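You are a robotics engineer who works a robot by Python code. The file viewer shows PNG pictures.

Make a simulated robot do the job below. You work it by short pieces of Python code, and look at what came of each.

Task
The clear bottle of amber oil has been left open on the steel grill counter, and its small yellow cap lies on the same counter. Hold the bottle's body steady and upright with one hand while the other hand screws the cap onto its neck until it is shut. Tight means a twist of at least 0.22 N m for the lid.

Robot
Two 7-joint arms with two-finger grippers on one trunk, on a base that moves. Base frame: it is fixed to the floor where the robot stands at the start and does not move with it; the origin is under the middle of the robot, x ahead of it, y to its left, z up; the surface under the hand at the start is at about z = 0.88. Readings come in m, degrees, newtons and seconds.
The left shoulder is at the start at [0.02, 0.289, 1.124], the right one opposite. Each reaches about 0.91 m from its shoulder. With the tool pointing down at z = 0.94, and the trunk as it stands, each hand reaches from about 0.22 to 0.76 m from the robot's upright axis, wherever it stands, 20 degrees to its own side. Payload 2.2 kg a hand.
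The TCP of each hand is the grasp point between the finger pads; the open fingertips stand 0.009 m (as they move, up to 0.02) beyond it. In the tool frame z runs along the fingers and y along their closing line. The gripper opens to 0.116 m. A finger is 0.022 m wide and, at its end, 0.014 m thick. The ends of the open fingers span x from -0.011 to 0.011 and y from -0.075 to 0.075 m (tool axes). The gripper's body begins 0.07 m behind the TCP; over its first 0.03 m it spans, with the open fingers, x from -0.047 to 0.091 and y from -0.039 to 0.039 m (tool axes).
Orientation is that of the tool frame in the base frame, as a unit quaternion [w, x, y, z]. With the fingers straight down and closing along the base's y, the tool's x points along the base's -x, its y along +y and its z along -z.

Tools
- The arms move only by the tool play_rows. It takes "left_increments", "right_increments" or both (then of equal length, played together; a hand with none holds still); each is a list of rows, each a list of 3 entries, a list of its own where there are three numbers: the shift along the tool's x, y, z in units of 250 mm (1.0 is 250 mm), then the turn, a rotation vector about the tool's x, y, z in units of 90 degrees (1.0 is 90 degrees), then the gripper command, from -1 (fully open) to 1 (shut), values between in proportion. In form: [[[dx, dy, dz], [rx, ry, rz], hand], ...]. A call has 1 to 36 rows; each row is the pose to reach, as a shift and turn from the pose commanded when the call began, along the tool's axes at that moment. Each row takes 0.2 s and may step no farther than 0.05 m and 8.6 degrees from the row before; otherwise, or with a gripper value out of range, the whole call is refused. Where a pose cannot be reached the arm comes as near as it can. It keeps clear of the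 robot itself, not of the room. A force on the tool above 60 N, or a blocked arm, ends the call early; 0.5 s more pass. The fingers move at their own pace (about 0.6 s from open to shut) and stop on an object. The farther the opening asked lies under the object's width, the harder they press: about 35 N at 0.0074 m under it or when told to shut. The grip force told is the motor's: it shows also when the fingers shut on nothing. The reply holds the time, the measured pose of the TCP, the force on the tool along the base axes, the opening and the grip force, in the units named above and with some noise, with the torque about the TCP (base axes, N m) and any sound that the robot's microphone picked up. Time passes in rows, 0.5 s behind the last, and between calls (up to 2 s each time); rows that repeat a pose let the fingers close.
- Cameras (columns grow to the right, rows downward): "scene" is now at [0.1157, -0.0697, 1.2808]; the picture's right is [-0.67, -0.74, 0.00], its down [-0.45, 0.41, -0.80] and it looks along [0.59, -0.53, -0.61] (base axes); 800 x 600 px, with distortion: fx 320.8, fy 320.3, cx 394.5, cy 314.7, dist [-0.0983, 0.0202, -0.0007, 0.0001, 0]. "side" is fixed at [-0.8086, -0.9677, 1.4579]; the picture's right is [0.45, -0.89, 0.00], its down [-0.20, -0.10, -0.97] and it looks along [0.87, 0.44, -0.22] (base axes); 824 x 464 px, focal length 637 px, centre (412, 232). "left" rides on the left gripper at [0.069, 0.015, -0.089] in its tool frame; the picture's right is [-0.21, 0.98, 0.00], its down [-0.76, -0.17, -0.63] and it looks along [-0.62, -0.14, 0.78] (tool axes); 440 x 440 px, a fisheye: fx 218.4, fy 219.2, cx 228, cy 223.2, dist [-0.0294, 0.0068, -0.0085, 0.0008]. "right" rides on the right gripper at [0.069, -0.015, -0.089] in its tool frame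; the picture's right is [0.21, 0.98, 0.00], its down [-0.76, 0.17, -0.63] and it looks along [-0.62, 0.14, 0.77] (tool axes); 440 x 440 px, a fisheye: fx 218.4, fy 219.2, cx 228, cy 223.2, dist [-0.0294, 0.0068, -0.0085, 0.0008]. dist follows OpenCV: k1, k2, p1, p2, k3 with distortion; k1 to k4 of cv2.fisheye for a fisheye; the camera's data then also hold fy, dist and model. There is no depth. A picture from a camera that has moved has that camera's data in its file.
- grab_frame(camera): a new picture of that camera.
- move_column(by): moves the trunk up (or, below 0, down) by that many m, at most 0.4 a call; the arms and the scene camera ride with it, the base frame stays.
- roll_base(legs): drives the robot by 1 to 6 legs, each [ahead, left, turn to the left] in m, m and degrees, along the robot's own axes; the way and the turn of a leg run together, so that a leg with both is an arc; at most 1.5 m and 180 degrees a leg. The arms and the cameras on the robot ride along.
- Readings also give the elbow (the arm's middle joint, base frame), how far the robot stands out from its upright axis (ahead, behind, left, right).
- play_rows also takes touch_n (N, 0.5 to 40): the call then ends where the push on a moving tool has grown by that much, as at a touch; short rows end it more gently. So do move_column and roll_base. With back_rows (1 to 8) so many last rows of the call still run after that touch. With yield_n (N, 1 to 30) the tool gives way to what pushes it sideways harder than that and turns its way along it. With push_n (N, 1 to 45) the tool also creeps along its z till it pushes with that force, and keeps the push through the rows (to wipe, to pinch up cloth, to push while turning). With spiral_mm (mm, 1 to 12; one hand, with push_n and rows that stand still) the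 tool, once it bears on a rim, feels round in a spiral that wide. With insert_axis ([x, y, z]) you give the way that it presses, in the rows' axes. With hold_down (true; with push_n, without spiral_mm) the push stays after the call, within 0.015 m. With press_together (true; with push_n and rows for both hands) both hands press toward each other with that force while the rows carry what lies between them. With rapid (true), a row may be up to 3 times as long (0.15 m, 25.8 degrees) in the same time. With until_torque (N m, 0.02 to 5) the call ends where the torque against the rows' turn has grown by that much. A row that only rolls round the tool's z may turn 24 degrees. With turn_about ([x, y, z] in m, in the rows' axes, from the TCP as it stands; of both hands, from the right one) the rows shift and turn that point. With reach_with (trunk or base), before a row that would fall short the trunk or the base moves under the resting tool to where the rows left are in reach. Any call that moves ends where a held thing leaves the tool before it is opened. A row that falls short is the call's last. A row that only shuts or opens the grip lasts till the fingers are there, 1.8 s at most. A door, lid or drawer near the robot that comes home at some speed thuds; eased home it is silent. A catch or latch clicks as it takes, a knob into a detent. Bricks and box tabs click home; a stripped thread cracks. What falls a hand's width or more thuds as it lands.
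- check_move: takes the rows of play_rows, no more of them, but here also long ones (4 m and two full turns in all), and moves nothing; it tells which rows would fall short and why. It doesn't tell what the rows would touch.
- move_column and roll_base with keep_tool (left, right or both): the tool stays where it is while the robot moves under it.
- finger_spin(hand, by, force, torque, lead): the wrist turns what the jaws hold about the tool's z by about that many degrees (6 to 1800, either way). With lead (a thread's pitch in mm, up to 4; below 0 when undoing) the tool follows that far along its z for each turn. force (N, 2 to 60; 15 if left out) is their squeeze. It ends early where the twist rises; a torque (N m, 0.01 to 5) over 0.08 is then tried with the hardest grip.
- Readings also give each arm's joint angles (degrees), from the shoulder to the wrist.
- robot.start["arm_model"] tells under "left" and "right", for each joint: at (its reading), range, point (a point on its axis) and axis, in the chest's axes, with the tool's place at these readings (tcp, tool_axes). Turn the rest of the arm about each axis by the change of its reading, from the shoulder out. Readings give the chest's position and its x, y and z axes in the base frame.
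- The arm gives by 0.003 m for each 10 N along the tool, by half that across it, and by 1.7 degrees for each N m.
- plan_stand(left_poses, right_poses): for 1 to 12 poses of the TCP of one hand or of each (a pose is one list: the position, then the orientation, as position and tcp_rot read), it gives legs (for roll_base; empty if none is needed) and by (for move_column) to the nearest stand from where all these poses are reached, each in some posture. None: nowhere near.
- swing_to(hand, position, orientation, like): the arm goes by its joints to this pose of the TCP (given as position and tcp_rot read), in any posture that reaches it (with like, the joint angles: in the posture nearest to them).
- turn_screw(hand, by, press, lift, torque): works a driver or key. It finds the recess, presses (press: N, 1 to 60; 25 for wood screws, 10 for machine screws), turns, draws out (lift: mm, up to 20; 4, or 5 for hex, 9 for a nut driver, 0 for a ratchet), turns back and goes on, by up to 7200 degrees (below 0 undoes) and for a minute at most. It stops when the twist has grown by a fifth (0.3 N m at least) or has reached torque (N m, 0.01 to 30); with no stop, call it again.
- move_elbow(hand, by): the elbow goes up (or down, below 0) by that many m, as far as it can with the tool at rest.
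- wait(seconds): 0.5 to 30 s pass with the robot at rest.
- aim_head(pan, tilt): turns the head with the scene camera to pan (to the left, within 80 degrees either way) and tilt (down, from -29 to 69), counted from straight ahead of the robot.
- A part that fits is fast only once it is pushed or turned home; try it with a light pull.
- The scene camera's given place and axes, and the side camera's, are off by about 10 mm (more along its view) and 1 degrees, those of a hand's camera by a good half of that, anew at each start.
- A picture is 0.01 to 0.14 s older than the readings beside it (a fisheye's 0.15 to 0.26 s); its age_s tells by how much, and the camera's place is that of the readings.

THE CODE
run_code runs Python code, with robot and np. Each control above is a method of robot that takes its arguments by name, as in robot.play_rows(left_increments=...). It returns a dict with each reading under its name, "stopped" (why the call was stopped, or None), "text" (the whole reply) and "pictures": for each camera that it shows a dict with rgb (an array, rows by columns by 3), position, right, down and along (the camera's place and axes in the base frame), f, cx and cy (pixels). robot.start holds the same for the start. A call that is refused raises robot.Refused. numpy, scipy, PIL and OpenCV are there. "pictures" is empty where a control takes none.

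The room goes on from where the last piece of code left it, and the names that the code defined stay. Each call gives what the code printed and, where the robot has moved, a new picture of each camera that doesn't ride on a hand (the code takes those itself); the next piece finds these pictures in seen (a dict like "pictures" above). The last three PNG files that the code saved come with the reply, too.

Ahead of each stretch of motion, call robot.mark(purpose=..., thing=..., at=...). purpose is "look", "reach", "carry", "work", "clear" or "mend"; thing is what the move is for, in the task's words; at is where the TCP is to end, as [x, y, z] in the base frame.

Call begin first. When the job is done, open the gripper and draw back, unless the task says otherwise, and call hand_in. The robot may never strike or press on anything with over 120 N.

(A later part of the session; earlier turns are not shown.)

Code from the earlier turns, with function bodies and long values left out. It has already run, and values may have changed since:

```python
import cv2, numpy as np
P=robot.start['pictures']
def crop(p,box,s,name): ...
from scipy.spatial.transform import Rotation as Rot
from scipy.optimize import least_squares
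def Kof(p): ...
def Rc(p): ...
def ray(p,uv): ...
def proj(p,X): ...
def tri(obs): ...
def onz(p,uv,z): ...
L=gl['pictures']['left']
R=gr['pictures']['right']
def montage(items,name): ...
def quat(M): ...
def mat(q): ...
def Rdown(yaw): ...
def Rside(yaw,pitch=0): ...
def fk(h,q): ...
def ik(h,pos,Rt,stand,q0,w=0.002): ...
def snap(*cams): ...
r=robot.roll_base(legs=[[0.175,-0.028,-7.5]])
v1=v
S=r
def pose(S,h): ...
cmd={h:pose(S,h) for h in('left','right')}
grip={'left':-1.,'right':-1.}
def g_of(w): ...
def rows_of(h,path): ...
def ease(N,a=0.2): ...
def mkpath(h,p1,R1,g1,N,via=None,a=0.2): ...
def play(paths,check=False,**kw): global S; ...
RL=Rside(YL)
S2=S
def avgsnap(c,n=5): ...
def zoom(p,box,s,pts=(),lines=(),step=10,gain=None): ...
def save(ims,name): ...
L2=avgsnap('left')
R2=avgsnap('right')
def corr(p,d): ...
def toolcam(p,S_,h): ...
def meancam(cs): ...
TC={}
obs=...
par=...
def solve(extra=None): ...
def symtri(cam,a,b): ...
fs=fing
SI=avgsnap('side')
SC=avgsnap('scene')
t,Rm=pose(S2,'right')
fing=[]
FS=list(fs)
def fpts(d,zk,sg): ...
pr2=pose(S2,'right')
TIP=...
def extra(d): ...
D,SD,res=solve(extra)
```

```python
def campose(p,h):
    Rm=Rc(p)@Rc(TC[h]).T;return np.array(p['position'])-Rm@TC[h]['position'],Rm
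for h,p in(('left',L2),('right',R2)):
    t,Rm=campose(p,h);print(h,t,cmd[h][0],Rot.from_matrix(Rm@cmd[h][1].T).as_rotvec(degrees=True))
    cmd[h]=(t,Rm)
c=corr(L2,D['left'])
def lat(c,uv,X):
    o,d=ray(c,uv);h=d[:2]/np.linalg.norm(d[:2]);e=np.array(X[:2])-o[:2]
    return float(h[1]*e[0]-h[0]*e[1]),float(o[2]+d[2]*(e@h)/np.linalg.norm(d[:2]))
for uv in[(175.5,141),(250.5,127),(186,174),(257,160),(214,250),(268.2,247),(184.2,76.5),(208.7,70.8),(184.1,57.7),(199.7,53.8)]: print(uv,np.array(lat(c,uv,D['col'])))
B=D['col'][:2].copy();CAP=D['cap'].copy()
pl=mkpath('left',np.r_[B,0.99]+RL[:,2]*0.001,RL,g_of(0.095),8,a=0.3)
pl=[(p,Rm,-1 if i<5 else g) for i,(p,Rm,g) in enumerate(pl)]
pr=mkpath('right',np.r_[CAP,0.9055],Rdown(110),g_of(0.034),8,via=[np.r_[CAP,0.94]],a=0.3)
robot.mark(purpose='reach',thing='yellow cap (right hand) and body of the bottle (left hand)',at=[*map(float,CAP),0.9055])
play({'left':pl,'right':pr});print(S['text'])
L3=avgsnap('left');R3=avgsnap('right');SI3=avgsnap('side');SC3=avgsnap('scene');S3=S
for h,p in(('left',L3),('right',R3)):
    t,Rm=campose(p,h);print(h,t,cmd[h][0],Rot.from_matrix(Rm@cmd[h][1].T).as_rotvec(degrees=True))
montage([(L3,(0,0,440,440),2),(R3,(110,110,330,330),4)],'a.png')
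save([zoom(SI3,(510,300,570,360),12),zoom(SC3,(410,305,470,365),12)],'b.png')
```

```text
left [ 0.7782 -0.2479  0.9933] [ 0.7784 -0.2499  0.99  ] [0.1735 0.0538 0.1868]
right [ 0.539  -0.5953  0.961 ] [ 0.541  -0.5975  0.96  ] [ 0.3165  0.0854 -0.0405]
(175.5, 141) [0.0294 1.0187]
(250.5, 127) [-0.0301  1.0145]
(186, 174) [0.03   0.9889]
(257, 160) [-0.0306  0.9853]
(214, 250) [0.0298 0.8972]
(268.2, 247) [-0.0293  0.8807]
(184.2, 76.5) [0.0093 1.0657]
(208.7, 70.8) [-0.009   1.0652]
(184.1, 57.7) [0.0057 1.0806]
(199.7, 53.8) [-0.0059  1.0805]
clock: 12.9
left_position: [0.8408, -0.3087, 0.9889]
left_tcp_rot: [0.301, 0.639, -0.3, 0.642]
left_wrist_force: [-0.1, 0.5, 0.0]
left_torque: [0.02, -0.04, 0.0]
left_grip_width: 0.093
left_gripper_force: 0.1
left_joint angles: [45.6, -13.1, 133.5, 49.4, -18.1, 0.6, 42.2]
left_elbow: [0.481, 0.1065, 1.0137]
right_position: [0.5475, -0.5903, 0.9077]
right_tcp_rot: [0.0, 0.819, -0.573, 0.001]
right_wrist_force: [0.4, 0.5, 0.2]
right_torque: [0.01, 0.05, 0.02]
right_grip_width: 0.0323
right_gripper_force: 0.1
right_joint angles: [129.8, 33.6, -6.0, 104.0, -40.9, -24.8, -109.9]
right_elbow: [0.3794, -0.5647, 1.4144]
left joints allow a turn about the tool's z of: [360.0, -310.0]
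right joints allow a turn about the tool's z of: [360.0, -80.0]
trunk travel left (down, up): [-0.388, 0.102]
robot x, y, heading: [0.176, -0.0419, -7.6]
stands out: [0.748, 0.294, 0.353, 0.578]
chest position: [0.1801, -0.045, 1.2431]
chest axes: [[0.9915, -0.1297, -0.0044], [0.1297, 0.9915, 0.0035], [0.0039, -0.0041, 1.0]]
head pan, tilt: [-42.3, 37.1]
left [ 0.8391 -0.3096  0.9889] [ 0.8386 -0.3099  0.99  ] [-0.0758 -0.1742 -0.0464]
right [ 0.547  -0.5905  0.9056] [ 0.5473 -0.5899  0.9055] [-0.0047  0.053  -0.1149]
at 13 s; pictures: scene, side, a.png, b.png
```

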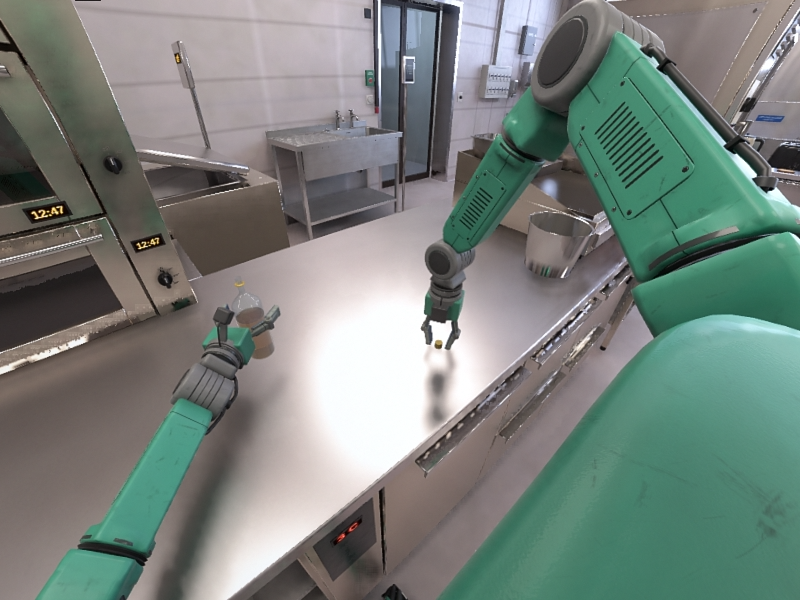

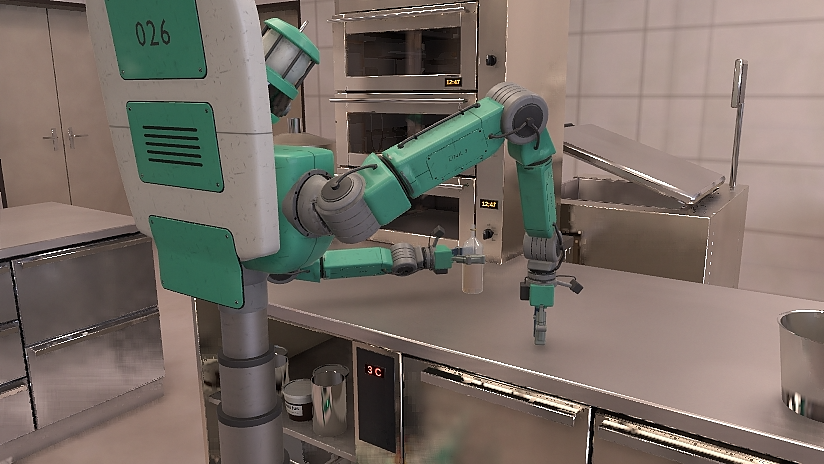

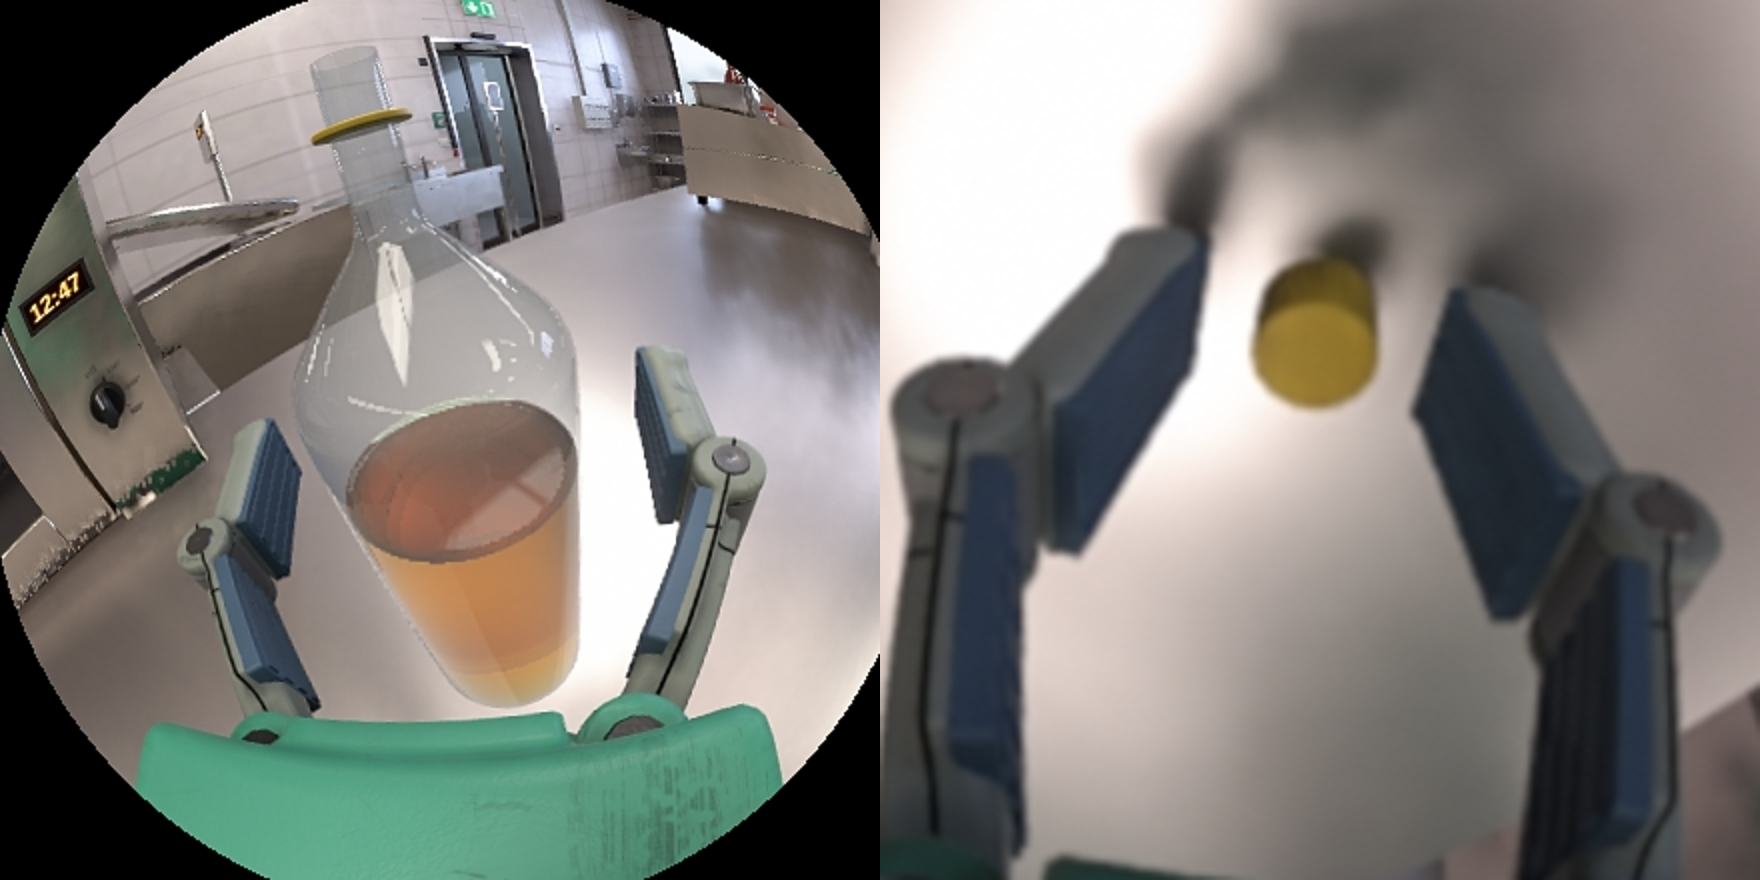

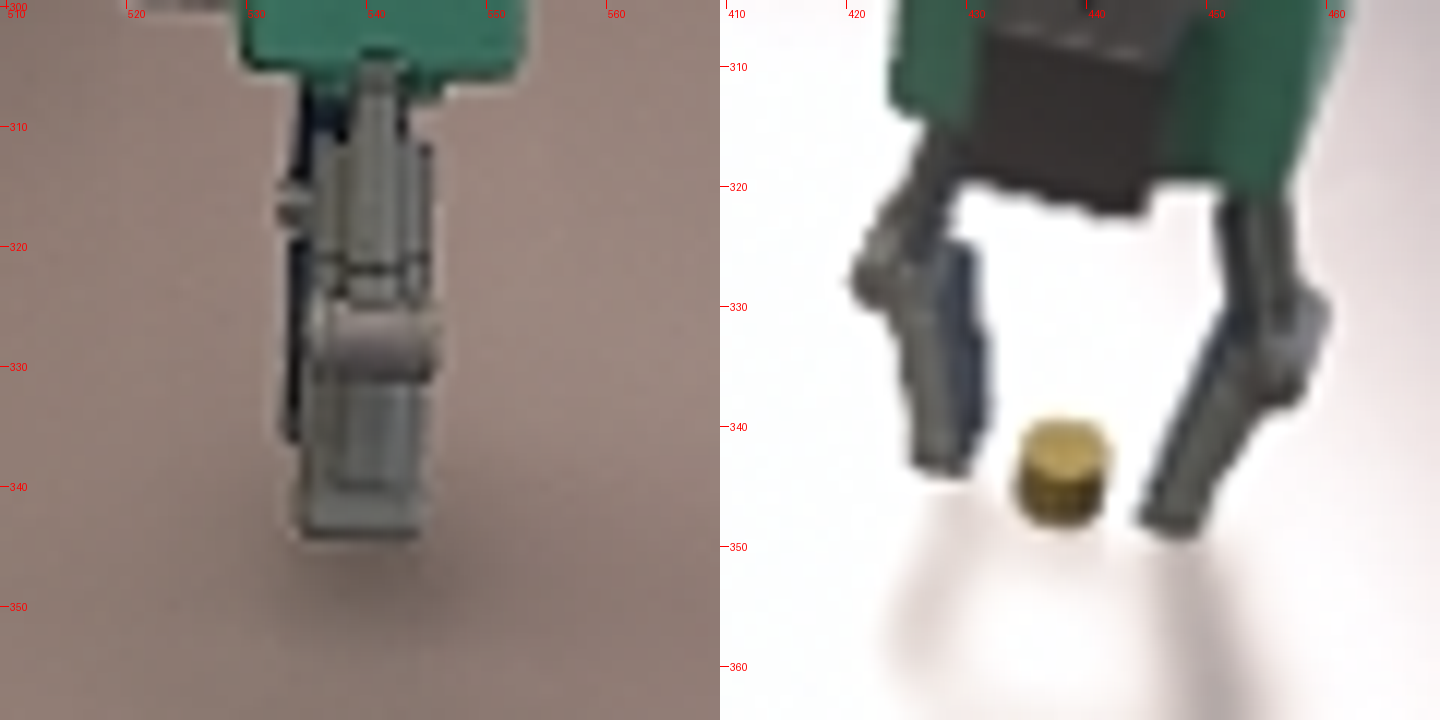

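```python
def circ(c,r_,n=40,ax=None):
    a=np.linspace(0,2*np.pi,n);return np.array(c)+r_*np.c_[np.cos(a),np.sin(a),0*a]
cr=corr(R3,D['right']);cl=corr(L3,D['left'])
save([zoom(R3,(175,160,270,225),10,lines=[proj(cr,circ([*CAP,z],0.009)) for z in(D['tab'][0],D['tab'][0]+D['caph'][0])]),zoom(L3,(145,15,220,85),10,lines=[proj(cl,circ(D['col'],0.0092)),proj(cl,circ(D['col']+[0,0,.015],0.0058))])],'a.png')
save([zoom(L3,(85,200,165,300),8),zoom(L3,(305,165,385,265),8)],'b.png')
save([zoom(R3,(175,160,270,225),14)],'c.png')
```

```text
at 13 s; pictures: a.png, b.png, c.png
```

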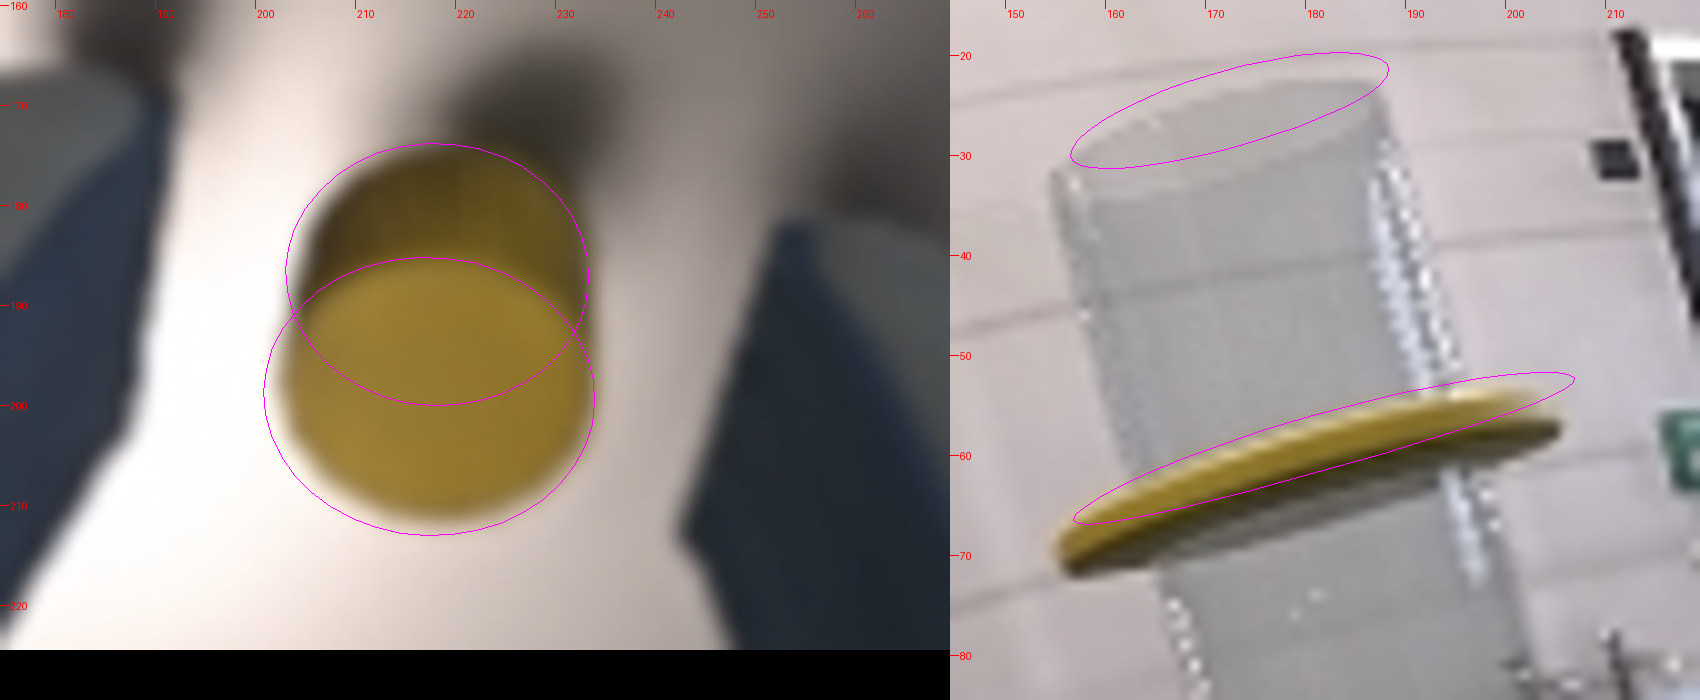

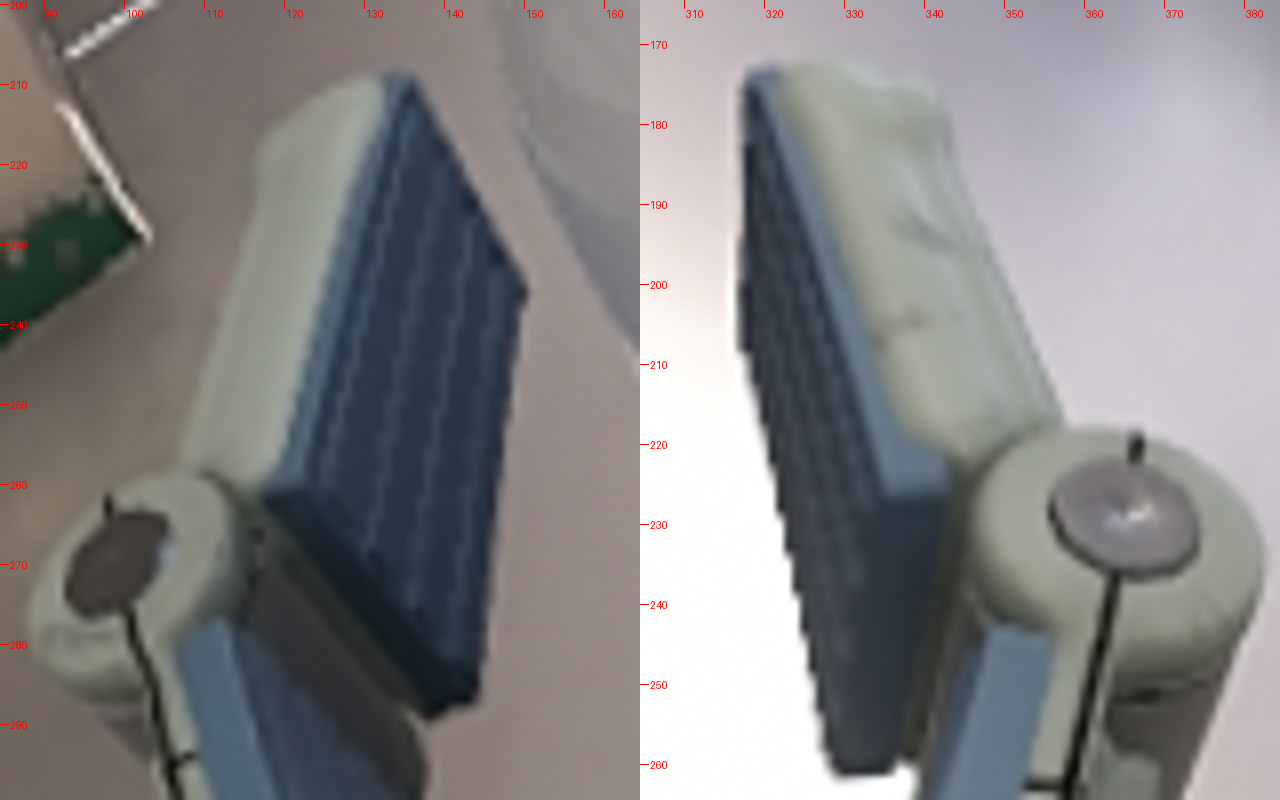

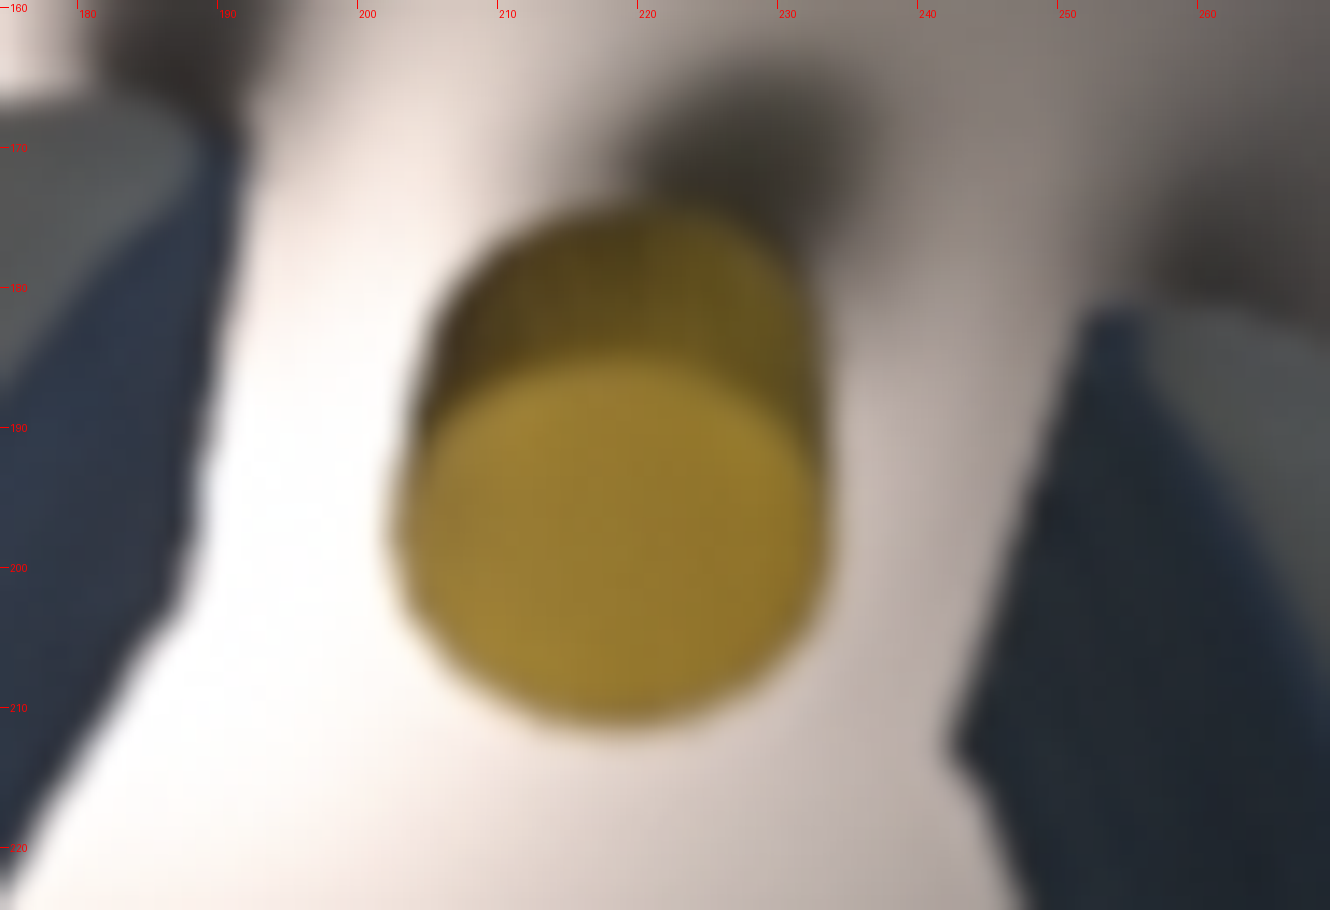

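```python
obs+=[('right',R3,'capt',(218.1,198.2),.5),('right',R3,'capb',(219.0,186.4),.5),('left',L3,'col',(180.4,62.7),.7)]
FS+=[('left',.093,'z93',{-1:[(135,207.7),(150.7,236),(124,260.5),(144.3,287),(99,269.8)],1:[(318,172.5),(316.5,205.5),(335,226.5),(329,261.3),(365,229.3)]}),
     ('right',.033,'z33',{-1:[(192.5,168),(187.5,203.5),None,(159.5,247.8),(130,207.5)],1:[(252.3,181),(242,212.5),None,(262.5,264.3),(306,236.5)]})]
par['Fz93']=([0.052,0.013,0.2],np.array([.006,.004,.3]));par['Fz33']=([0.017,0.018,-0.2],np.array([.002,.002,.2]))
p3=campose(R3,'right');p2=campose(R2,'right')
TIP=[(a,b,p2,*c_) for a,b,_,*c_ in TIP]+[('scene',SC3,p3,'z33',-1,0,(431.9,339.8),1.),('scene',SC3,p3,'z33',-1,1,(430.2,344.3),1.),('scene',SC3,p3,'z33',1,1,(444,348.3),1.),('side',SI3,p3,'z33',-1,1,(533,336.3),.7)]
D,SD,res=solve(extra)
for k in D: print(k,D[k],SD[k])
print(np.abs(res).max(),res.std())
t,Rm=p3;print('cap bottom in tool',Rm.T@(np.r_[D['cap'],D['tab']]-t))
t,Rm=campose(L3,'left');print('bottle axis in tool',Rm.T@(np.r_[D['col'][:2],t[2]]-t),Rm[:,0])
```

```text
cap [ 0.5471 -0.5902] [0.0003 0.0004]
tab [0.8814] [0.001]
caph [0.0132] [0.0006]
col [ 0.8389 -0.3094  1.065 ] [0.001  0.0009 0.0009]
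a [0.0107] [0.0002]
len [0.0412] [0.0005]
hinge [ 0.0126  0.011  -0.0459] [0.0008 0.0007 0.0011]
left [-0.     -0.0015  0.005  -0.0064  0.0076  0.0031] [0.0003 0.0007 0.0016 0.0023 0.0021 0.0018]
right [0.0046 0.0054 0.0029 0.0003 0.003  0.0001] [0.0003 0.0006 0.0016 0.0023 0.0024 0.0019]
scene [-0.0016  0.0106 -0.0078 -0.0157 -0.0025 -0.0118] [0.0044 0.004  0.0021 0.0055 0.0059 0.0031]
side [-0.0029 -0.0004  0.0015  0.0013 -0.0081  0.0088] [0.0053 0.0051 0.0063 0.0029 0.0031 0.0055]
dw [0.] [1.]
Fzo [0.066  0.0079 0.3471] [0.0008 0.0009 0.0072]
Fz50 [ 0.0268  0.0177 -0.0822] [0.0004 0.0009 0.0099]
Fz93 [0.0518 0.0136 0.1806] [0.0007 0.0009 0.0092]
Fz33 [ 0.0169  0.0177 -0.1891] [0.0003 0.0009 0.0099]
2.4840444411773746 0.634717231923122
cap bottom in tool [-0.0003 -0.0002  0.0243]
bottle axis in tool [ 0.      0.     -0.0003] [-0.003   0.0013  1.    ]
at 13 s; pictures: none, as the robot has not moved
```

```python
pL,RLc=cmd['left'];pR,RRc=cmd['right']
wl=[0.084,0.075,0.067,0.061,0.057,0.053,0.053];wr=[0.034,0.028,0.022,0.017,0.013,0.008,0.008]
pl=[(pL,RLc,g_of(w)) for w in wl]
pr=[(pR-[0,0,0.002*min(1,(i+1)/2)],RRc,g_of(w)) for i,w in enumerate(wr)]
robot.mark(purpose='reach',thing='yellow cap (right hand) and body of the bottle (left hand)',at=pr[-1][0].tolist())
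play({'left':pl,'right':pr});print(S['text'])
L4=avgsnap('left');R4=avgsnap('right');SC4=avgsnap('scene');S4=S
for h,p in(('left',L4),('right',R4)):
    t,Rm=campose(p,h);print(h,t,cmd[h][0],Rot.from_matrix(Rm@cmd[h][1].T).as_rotvec(degrees=True))
montage([(L4,(0,0,440,440),2),(R4,(110,110,330,330),4)],'a.png')
cr=corr(R4,D['right']);cl=corr(L4,D['left'])
save([zoom(R4,(185,160,255,225),10,lines=[proj(cr,circ([*D['cap'],z],0.0086)) for z in(D['tab'][0],D['tab'][0]+D['caph'][0])]),zoom(L4,(145,15,220,85),8,lines=[proj(cl,circ(D['col'],0.0093)),proj(cl,circ(D['col']+[0,0,.015],0.0059))]),zoom(SC4,(418,320,460,362),12)],'b.png')
```

```text
clock: 15.4
left_position: [0.8406, -0.3087, 0.9892]
left_tcp_rot: [0.301, 0.638, -0.3, 0.642]
left_wrist_force: [0.5, -0.4, 1.5]
left_mean force: [-0.04, -0.4, 0.81]
left_torque: [0.01, 0.01, 0.0]
left_grip_width: 0.0557
left_gripper_force: 19.6
left_joint angles: [45.6, -13.1, 133.5, 49.2, -18.1, 0.3, 42.2]
left_elbow: [0.481, 0.1065, 1.0137]
right_position: [0.5465, -0.5907, 0.9033]
right_tcp_rot: [0.001, 0.818, -0.575, 0.003]
right_wrist_force: [0.7, 0.1, -0.7]
right_mean force: [0.03, 0.26, 0.08]
right_torque: [0.02, 0.02, 0.02]
right_grip_width: 0.0163
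right_gripper_force: 35.2
right_joint angles: [129.4, 33.3, -6.2, 104.2, -41.1, -23.9, -109.5]
right_elbow: [0.3826, -0.5647, 1.4124]
left joints allow a turn about the tool's z of: [360.0, -310.0]
right joints allow a turn about the tool's z of: [360.0, -80.0]
trunk travel left (down, up): [-0.388, 0.102]
robot x, y, heading: [0.176, -0.0419, -7.6]
stands out: [0.738, 0.294, 0.353, 0.578]
chest position: [0.1798, -0.0451, 1.2431]
chest axes: [[0.9915, -0.1297, -0.0042], [0.1297, 0.9915, 0.0036], [0.0037, -0.0041, 1.0]]
head pan, tilt: [-42.3, 37.1]
left [ 0.8392 -0.3095  0.9896] [ 0.8386 -0.3099  0.99  ] [-0.2961 -0.3055 -0.2551]
right [ 0.5484 -0.5901  0.9036] [ 0.5473 -0.5899  0.9035] [-0.2314 -0.2547 -0.1787]
at 15 s; pictures: scene, side, a.png, b.png
```

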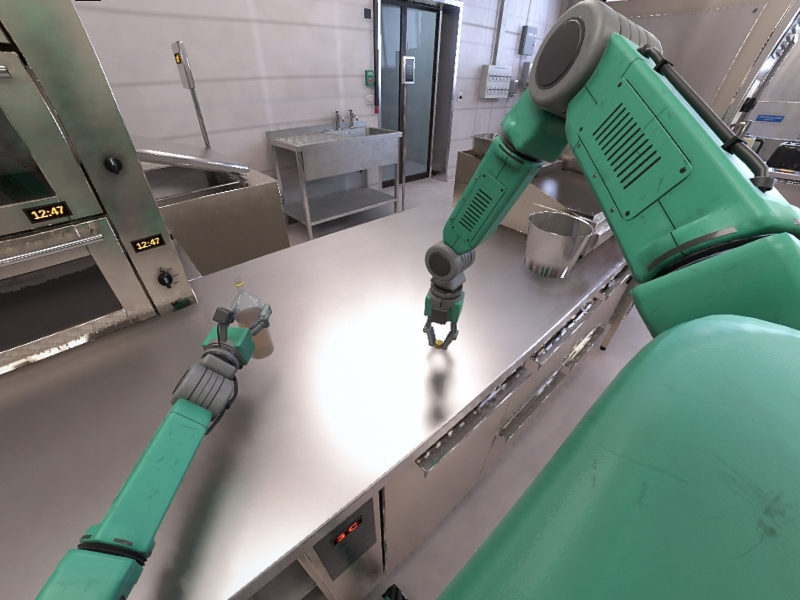

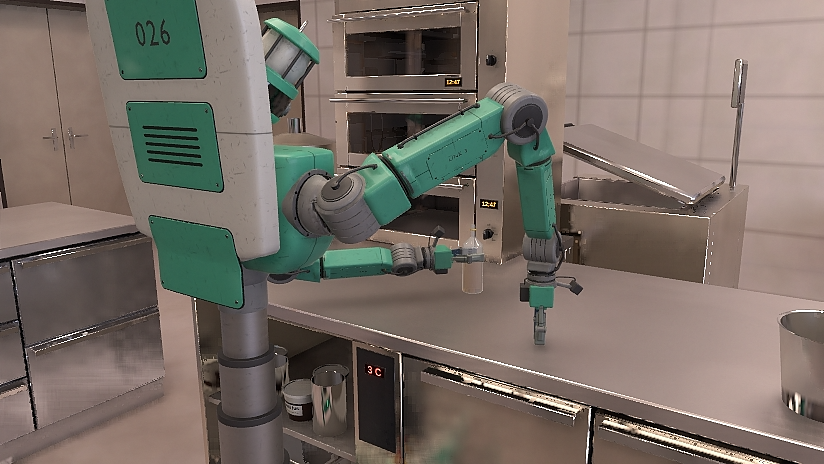

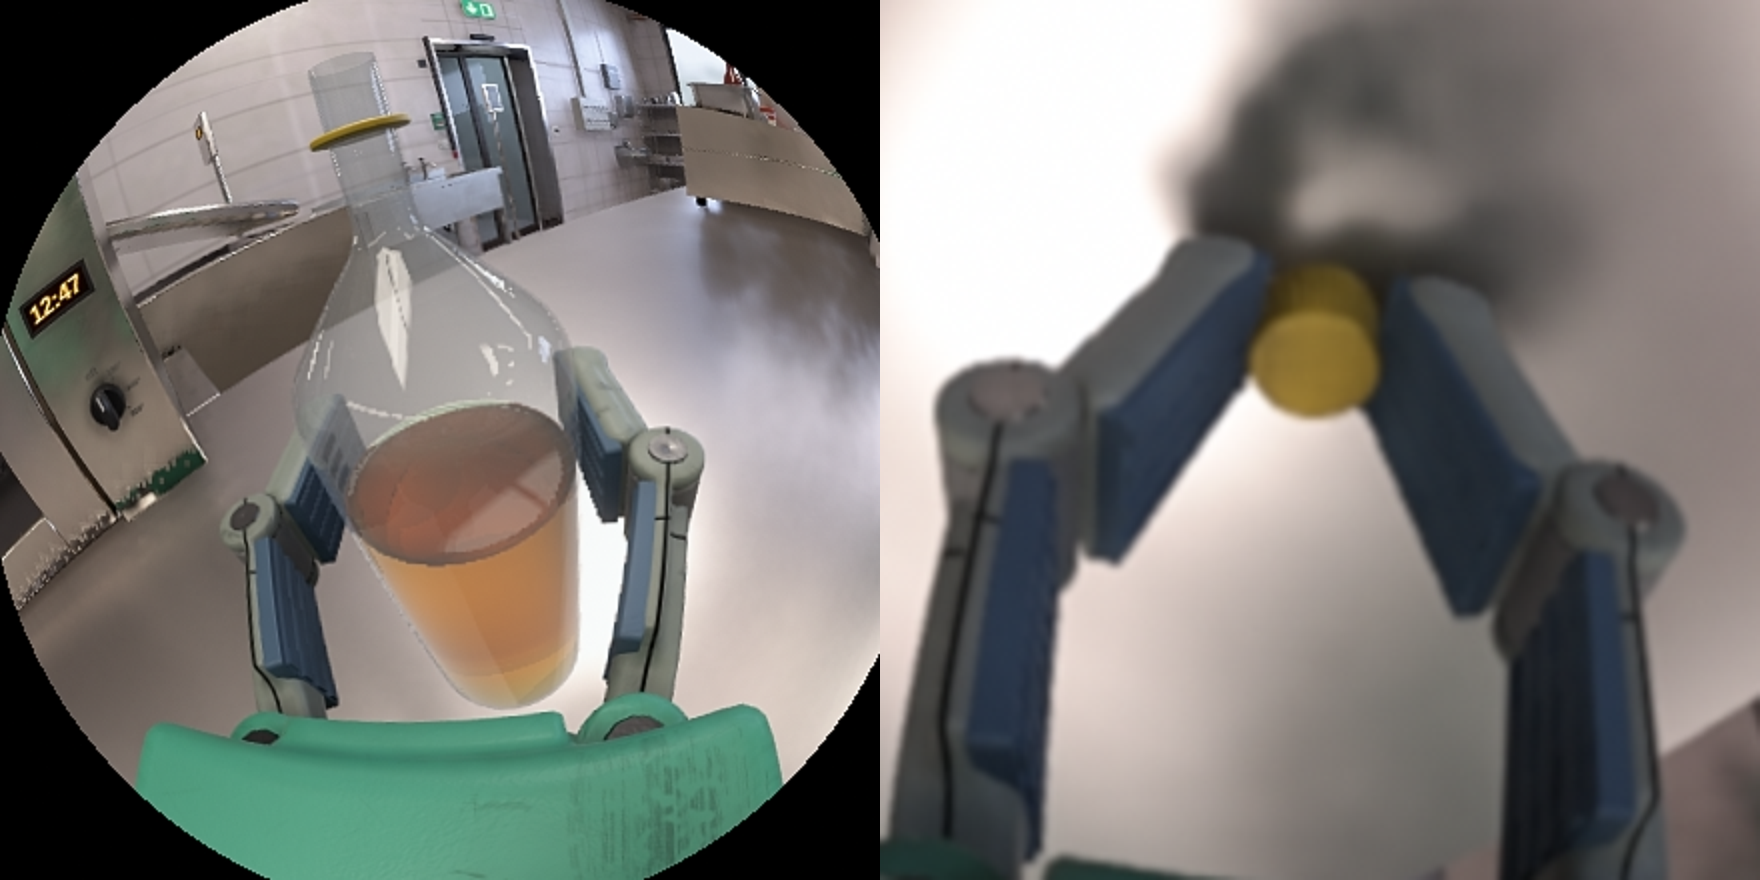

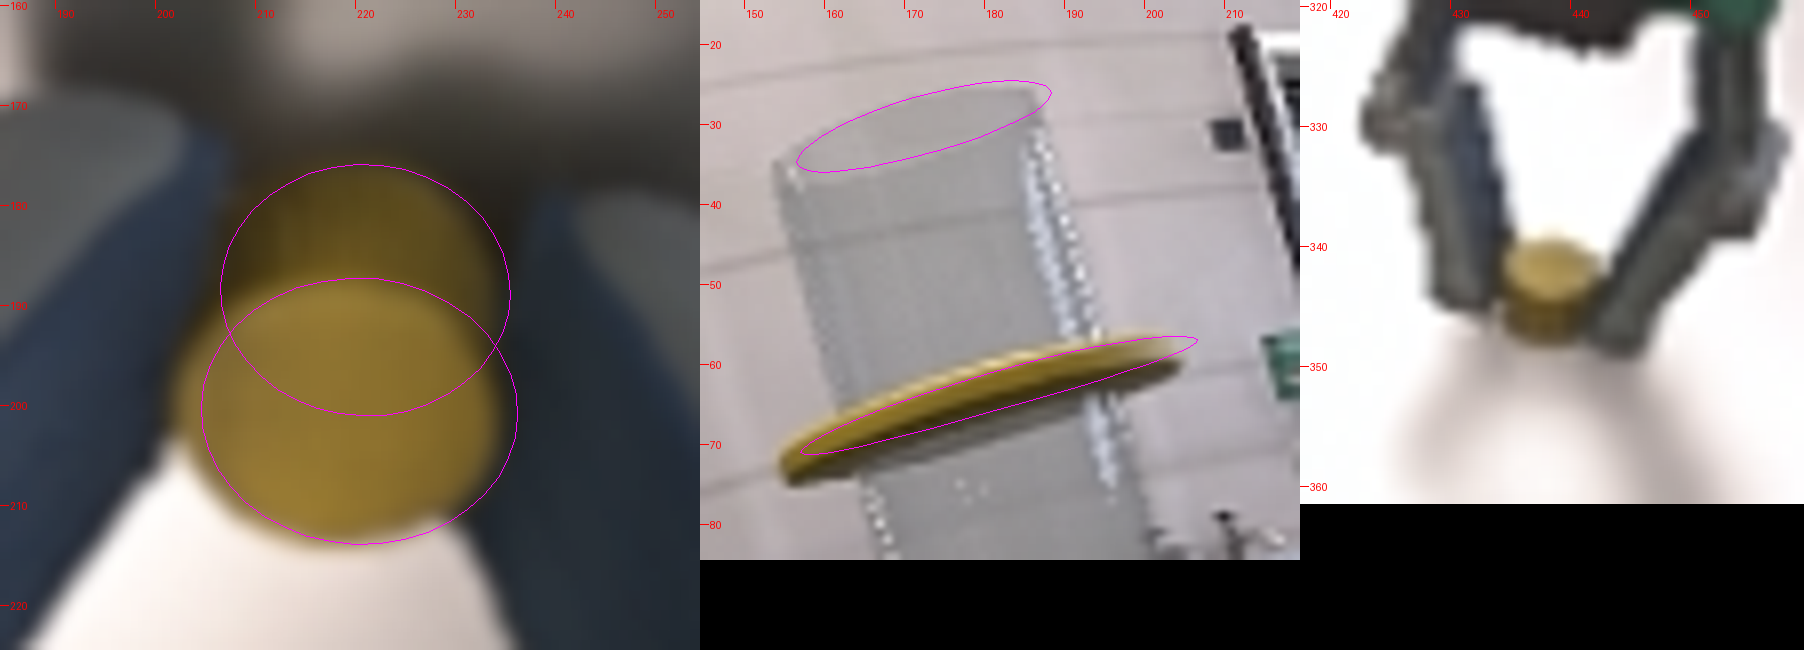

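```python
NK=np.array([0.8392,-0.3091,1.0800])
hov=NK+[0,0,0.022+0.005]
pR,RRc=cmd['right']
pr=mkpath('right',hov,Rdown(130),grip['right'],20,via=[pR+[0,0,0.2],hov+[-0.13,-0.13,0.09],hov+[0,0,0.07]],a=0.3)
pl=[(pL,RLc,g_of(0.049))]*len(pr)
ck=play({'left':pl,'right':pr},check=True);print(ck['text']);print(np.array([p[0] for p in pr])[-9:])
if 'every row' in ck['text']:
    robot.mark(purpose='carry',thing='yellow cap',at=hov.tolist())
    play({'left':pl,'right':pr});print(S['text'])
    L5=avgsnap('left');R5=avgsnap('right');SC5=avgsnap('scene');SI5=avgsnap('side');S5=S
    for h,p in(('left',L5),('right',R5)):
        t,Rm=campose(p,h);print(h,t,cmd[h][0],Rot.from_matrix(Rm@cmd[h][1].T).as_rotvec(degrees=True))
    montage([(L5,(0,0,440,440),2),(R5,(0,0,440,440),2)],'a.png')
    save([zoom(R5,(180,140,260,225),10),zoom(L5,(120,0,220,85),10)],'b.png')
    save([zoom(SI5,(450,190,500,250),12),zoom(SC5,(210,245,270,305),12)],'c.png')
```

```text
every row is in reach
[[ 0.7591 -0.3877  1.1583]
 [ 0.7853 -0.3622  1.1571]
 [ 0.8074 -0.3405  1.1509]
 [ 0.8233 -0.3249  1.1412]
 [ 0.8325 -0.3158  1.1307]
 [ 0.837  -0.3113  1.1211]
 [ 0.8388 -0.3095  1.1135]
 [ 0.8392 -0.3091  1.1087]
 [ 0.8392 -0.3091  1.107 ]]
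clock: 20.3
left_position: [0.8405, -0.3086, 0.9892]
left_tcp_rot: [0.3, 0.637, -0.3, 0.643]
left_wrist_force: [0.1, 0.8, 0.0]
left_torque: [0.01, -0.06, 0.01]
left_grip_width: 0.0554
left_gripper_force: 34.0
left_joint angles: [45.6, -13.3, 133.6, 49.2, -18.3, 0.5, 41.9]
left_elbow: [0.4808, 0.1037, 1.0172]
right_position: [0.8385, -0.3068, 1.1066]
right_tcp_rot: [0.001, 0.907, -0.421, 0.0]
right_wrist_force: [-0.2, 1.0, 0.6]
right_torque: [0.01, 0.01, 0.01]
right_grip_width: 0.0163
right_gripper_force: 35.2
right_joint angles: [113.8, -1.6, 24.8, 39.6, -22.9, -76.9, -120.2]
right_elbow: [0.4982, -0.3512, 1.3676]
left joints allow a turn about the tool's z of: [360.0, -310.0]
right joints allow a turn about the tool's z of: [310.0, -50.0]
trunk travel left (down, up): [-0.388, 0.102]
robot x, y, heading: [0.176, -0.0419, -7.6]
stands out: [0.782, 0.295, 0.356, 0.353]
chest position: [0.1811, -0.0423, 1.2426]
chest axes: [[0.9915, -0.1297, -0.0051], [0.1297, 0.9916, 0.0013], [0.0049, -0.0019, 1.0]]
head pan, tilt: [-42.3, 37.1]
left [ 0.8392 -0.3094  0.9896] [ 0.8386 -0.3099  0.99  ] [-0.2201 -0.3736 -0.2519]
right [ 0.8401 -0.3064  1.106 ] [ 0.8392 -0.3091  1.107 ] [-0.1041 -0.0883  0.0496]
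at 20 s; pictures: scene, side, a.png, b.png, c.png
```

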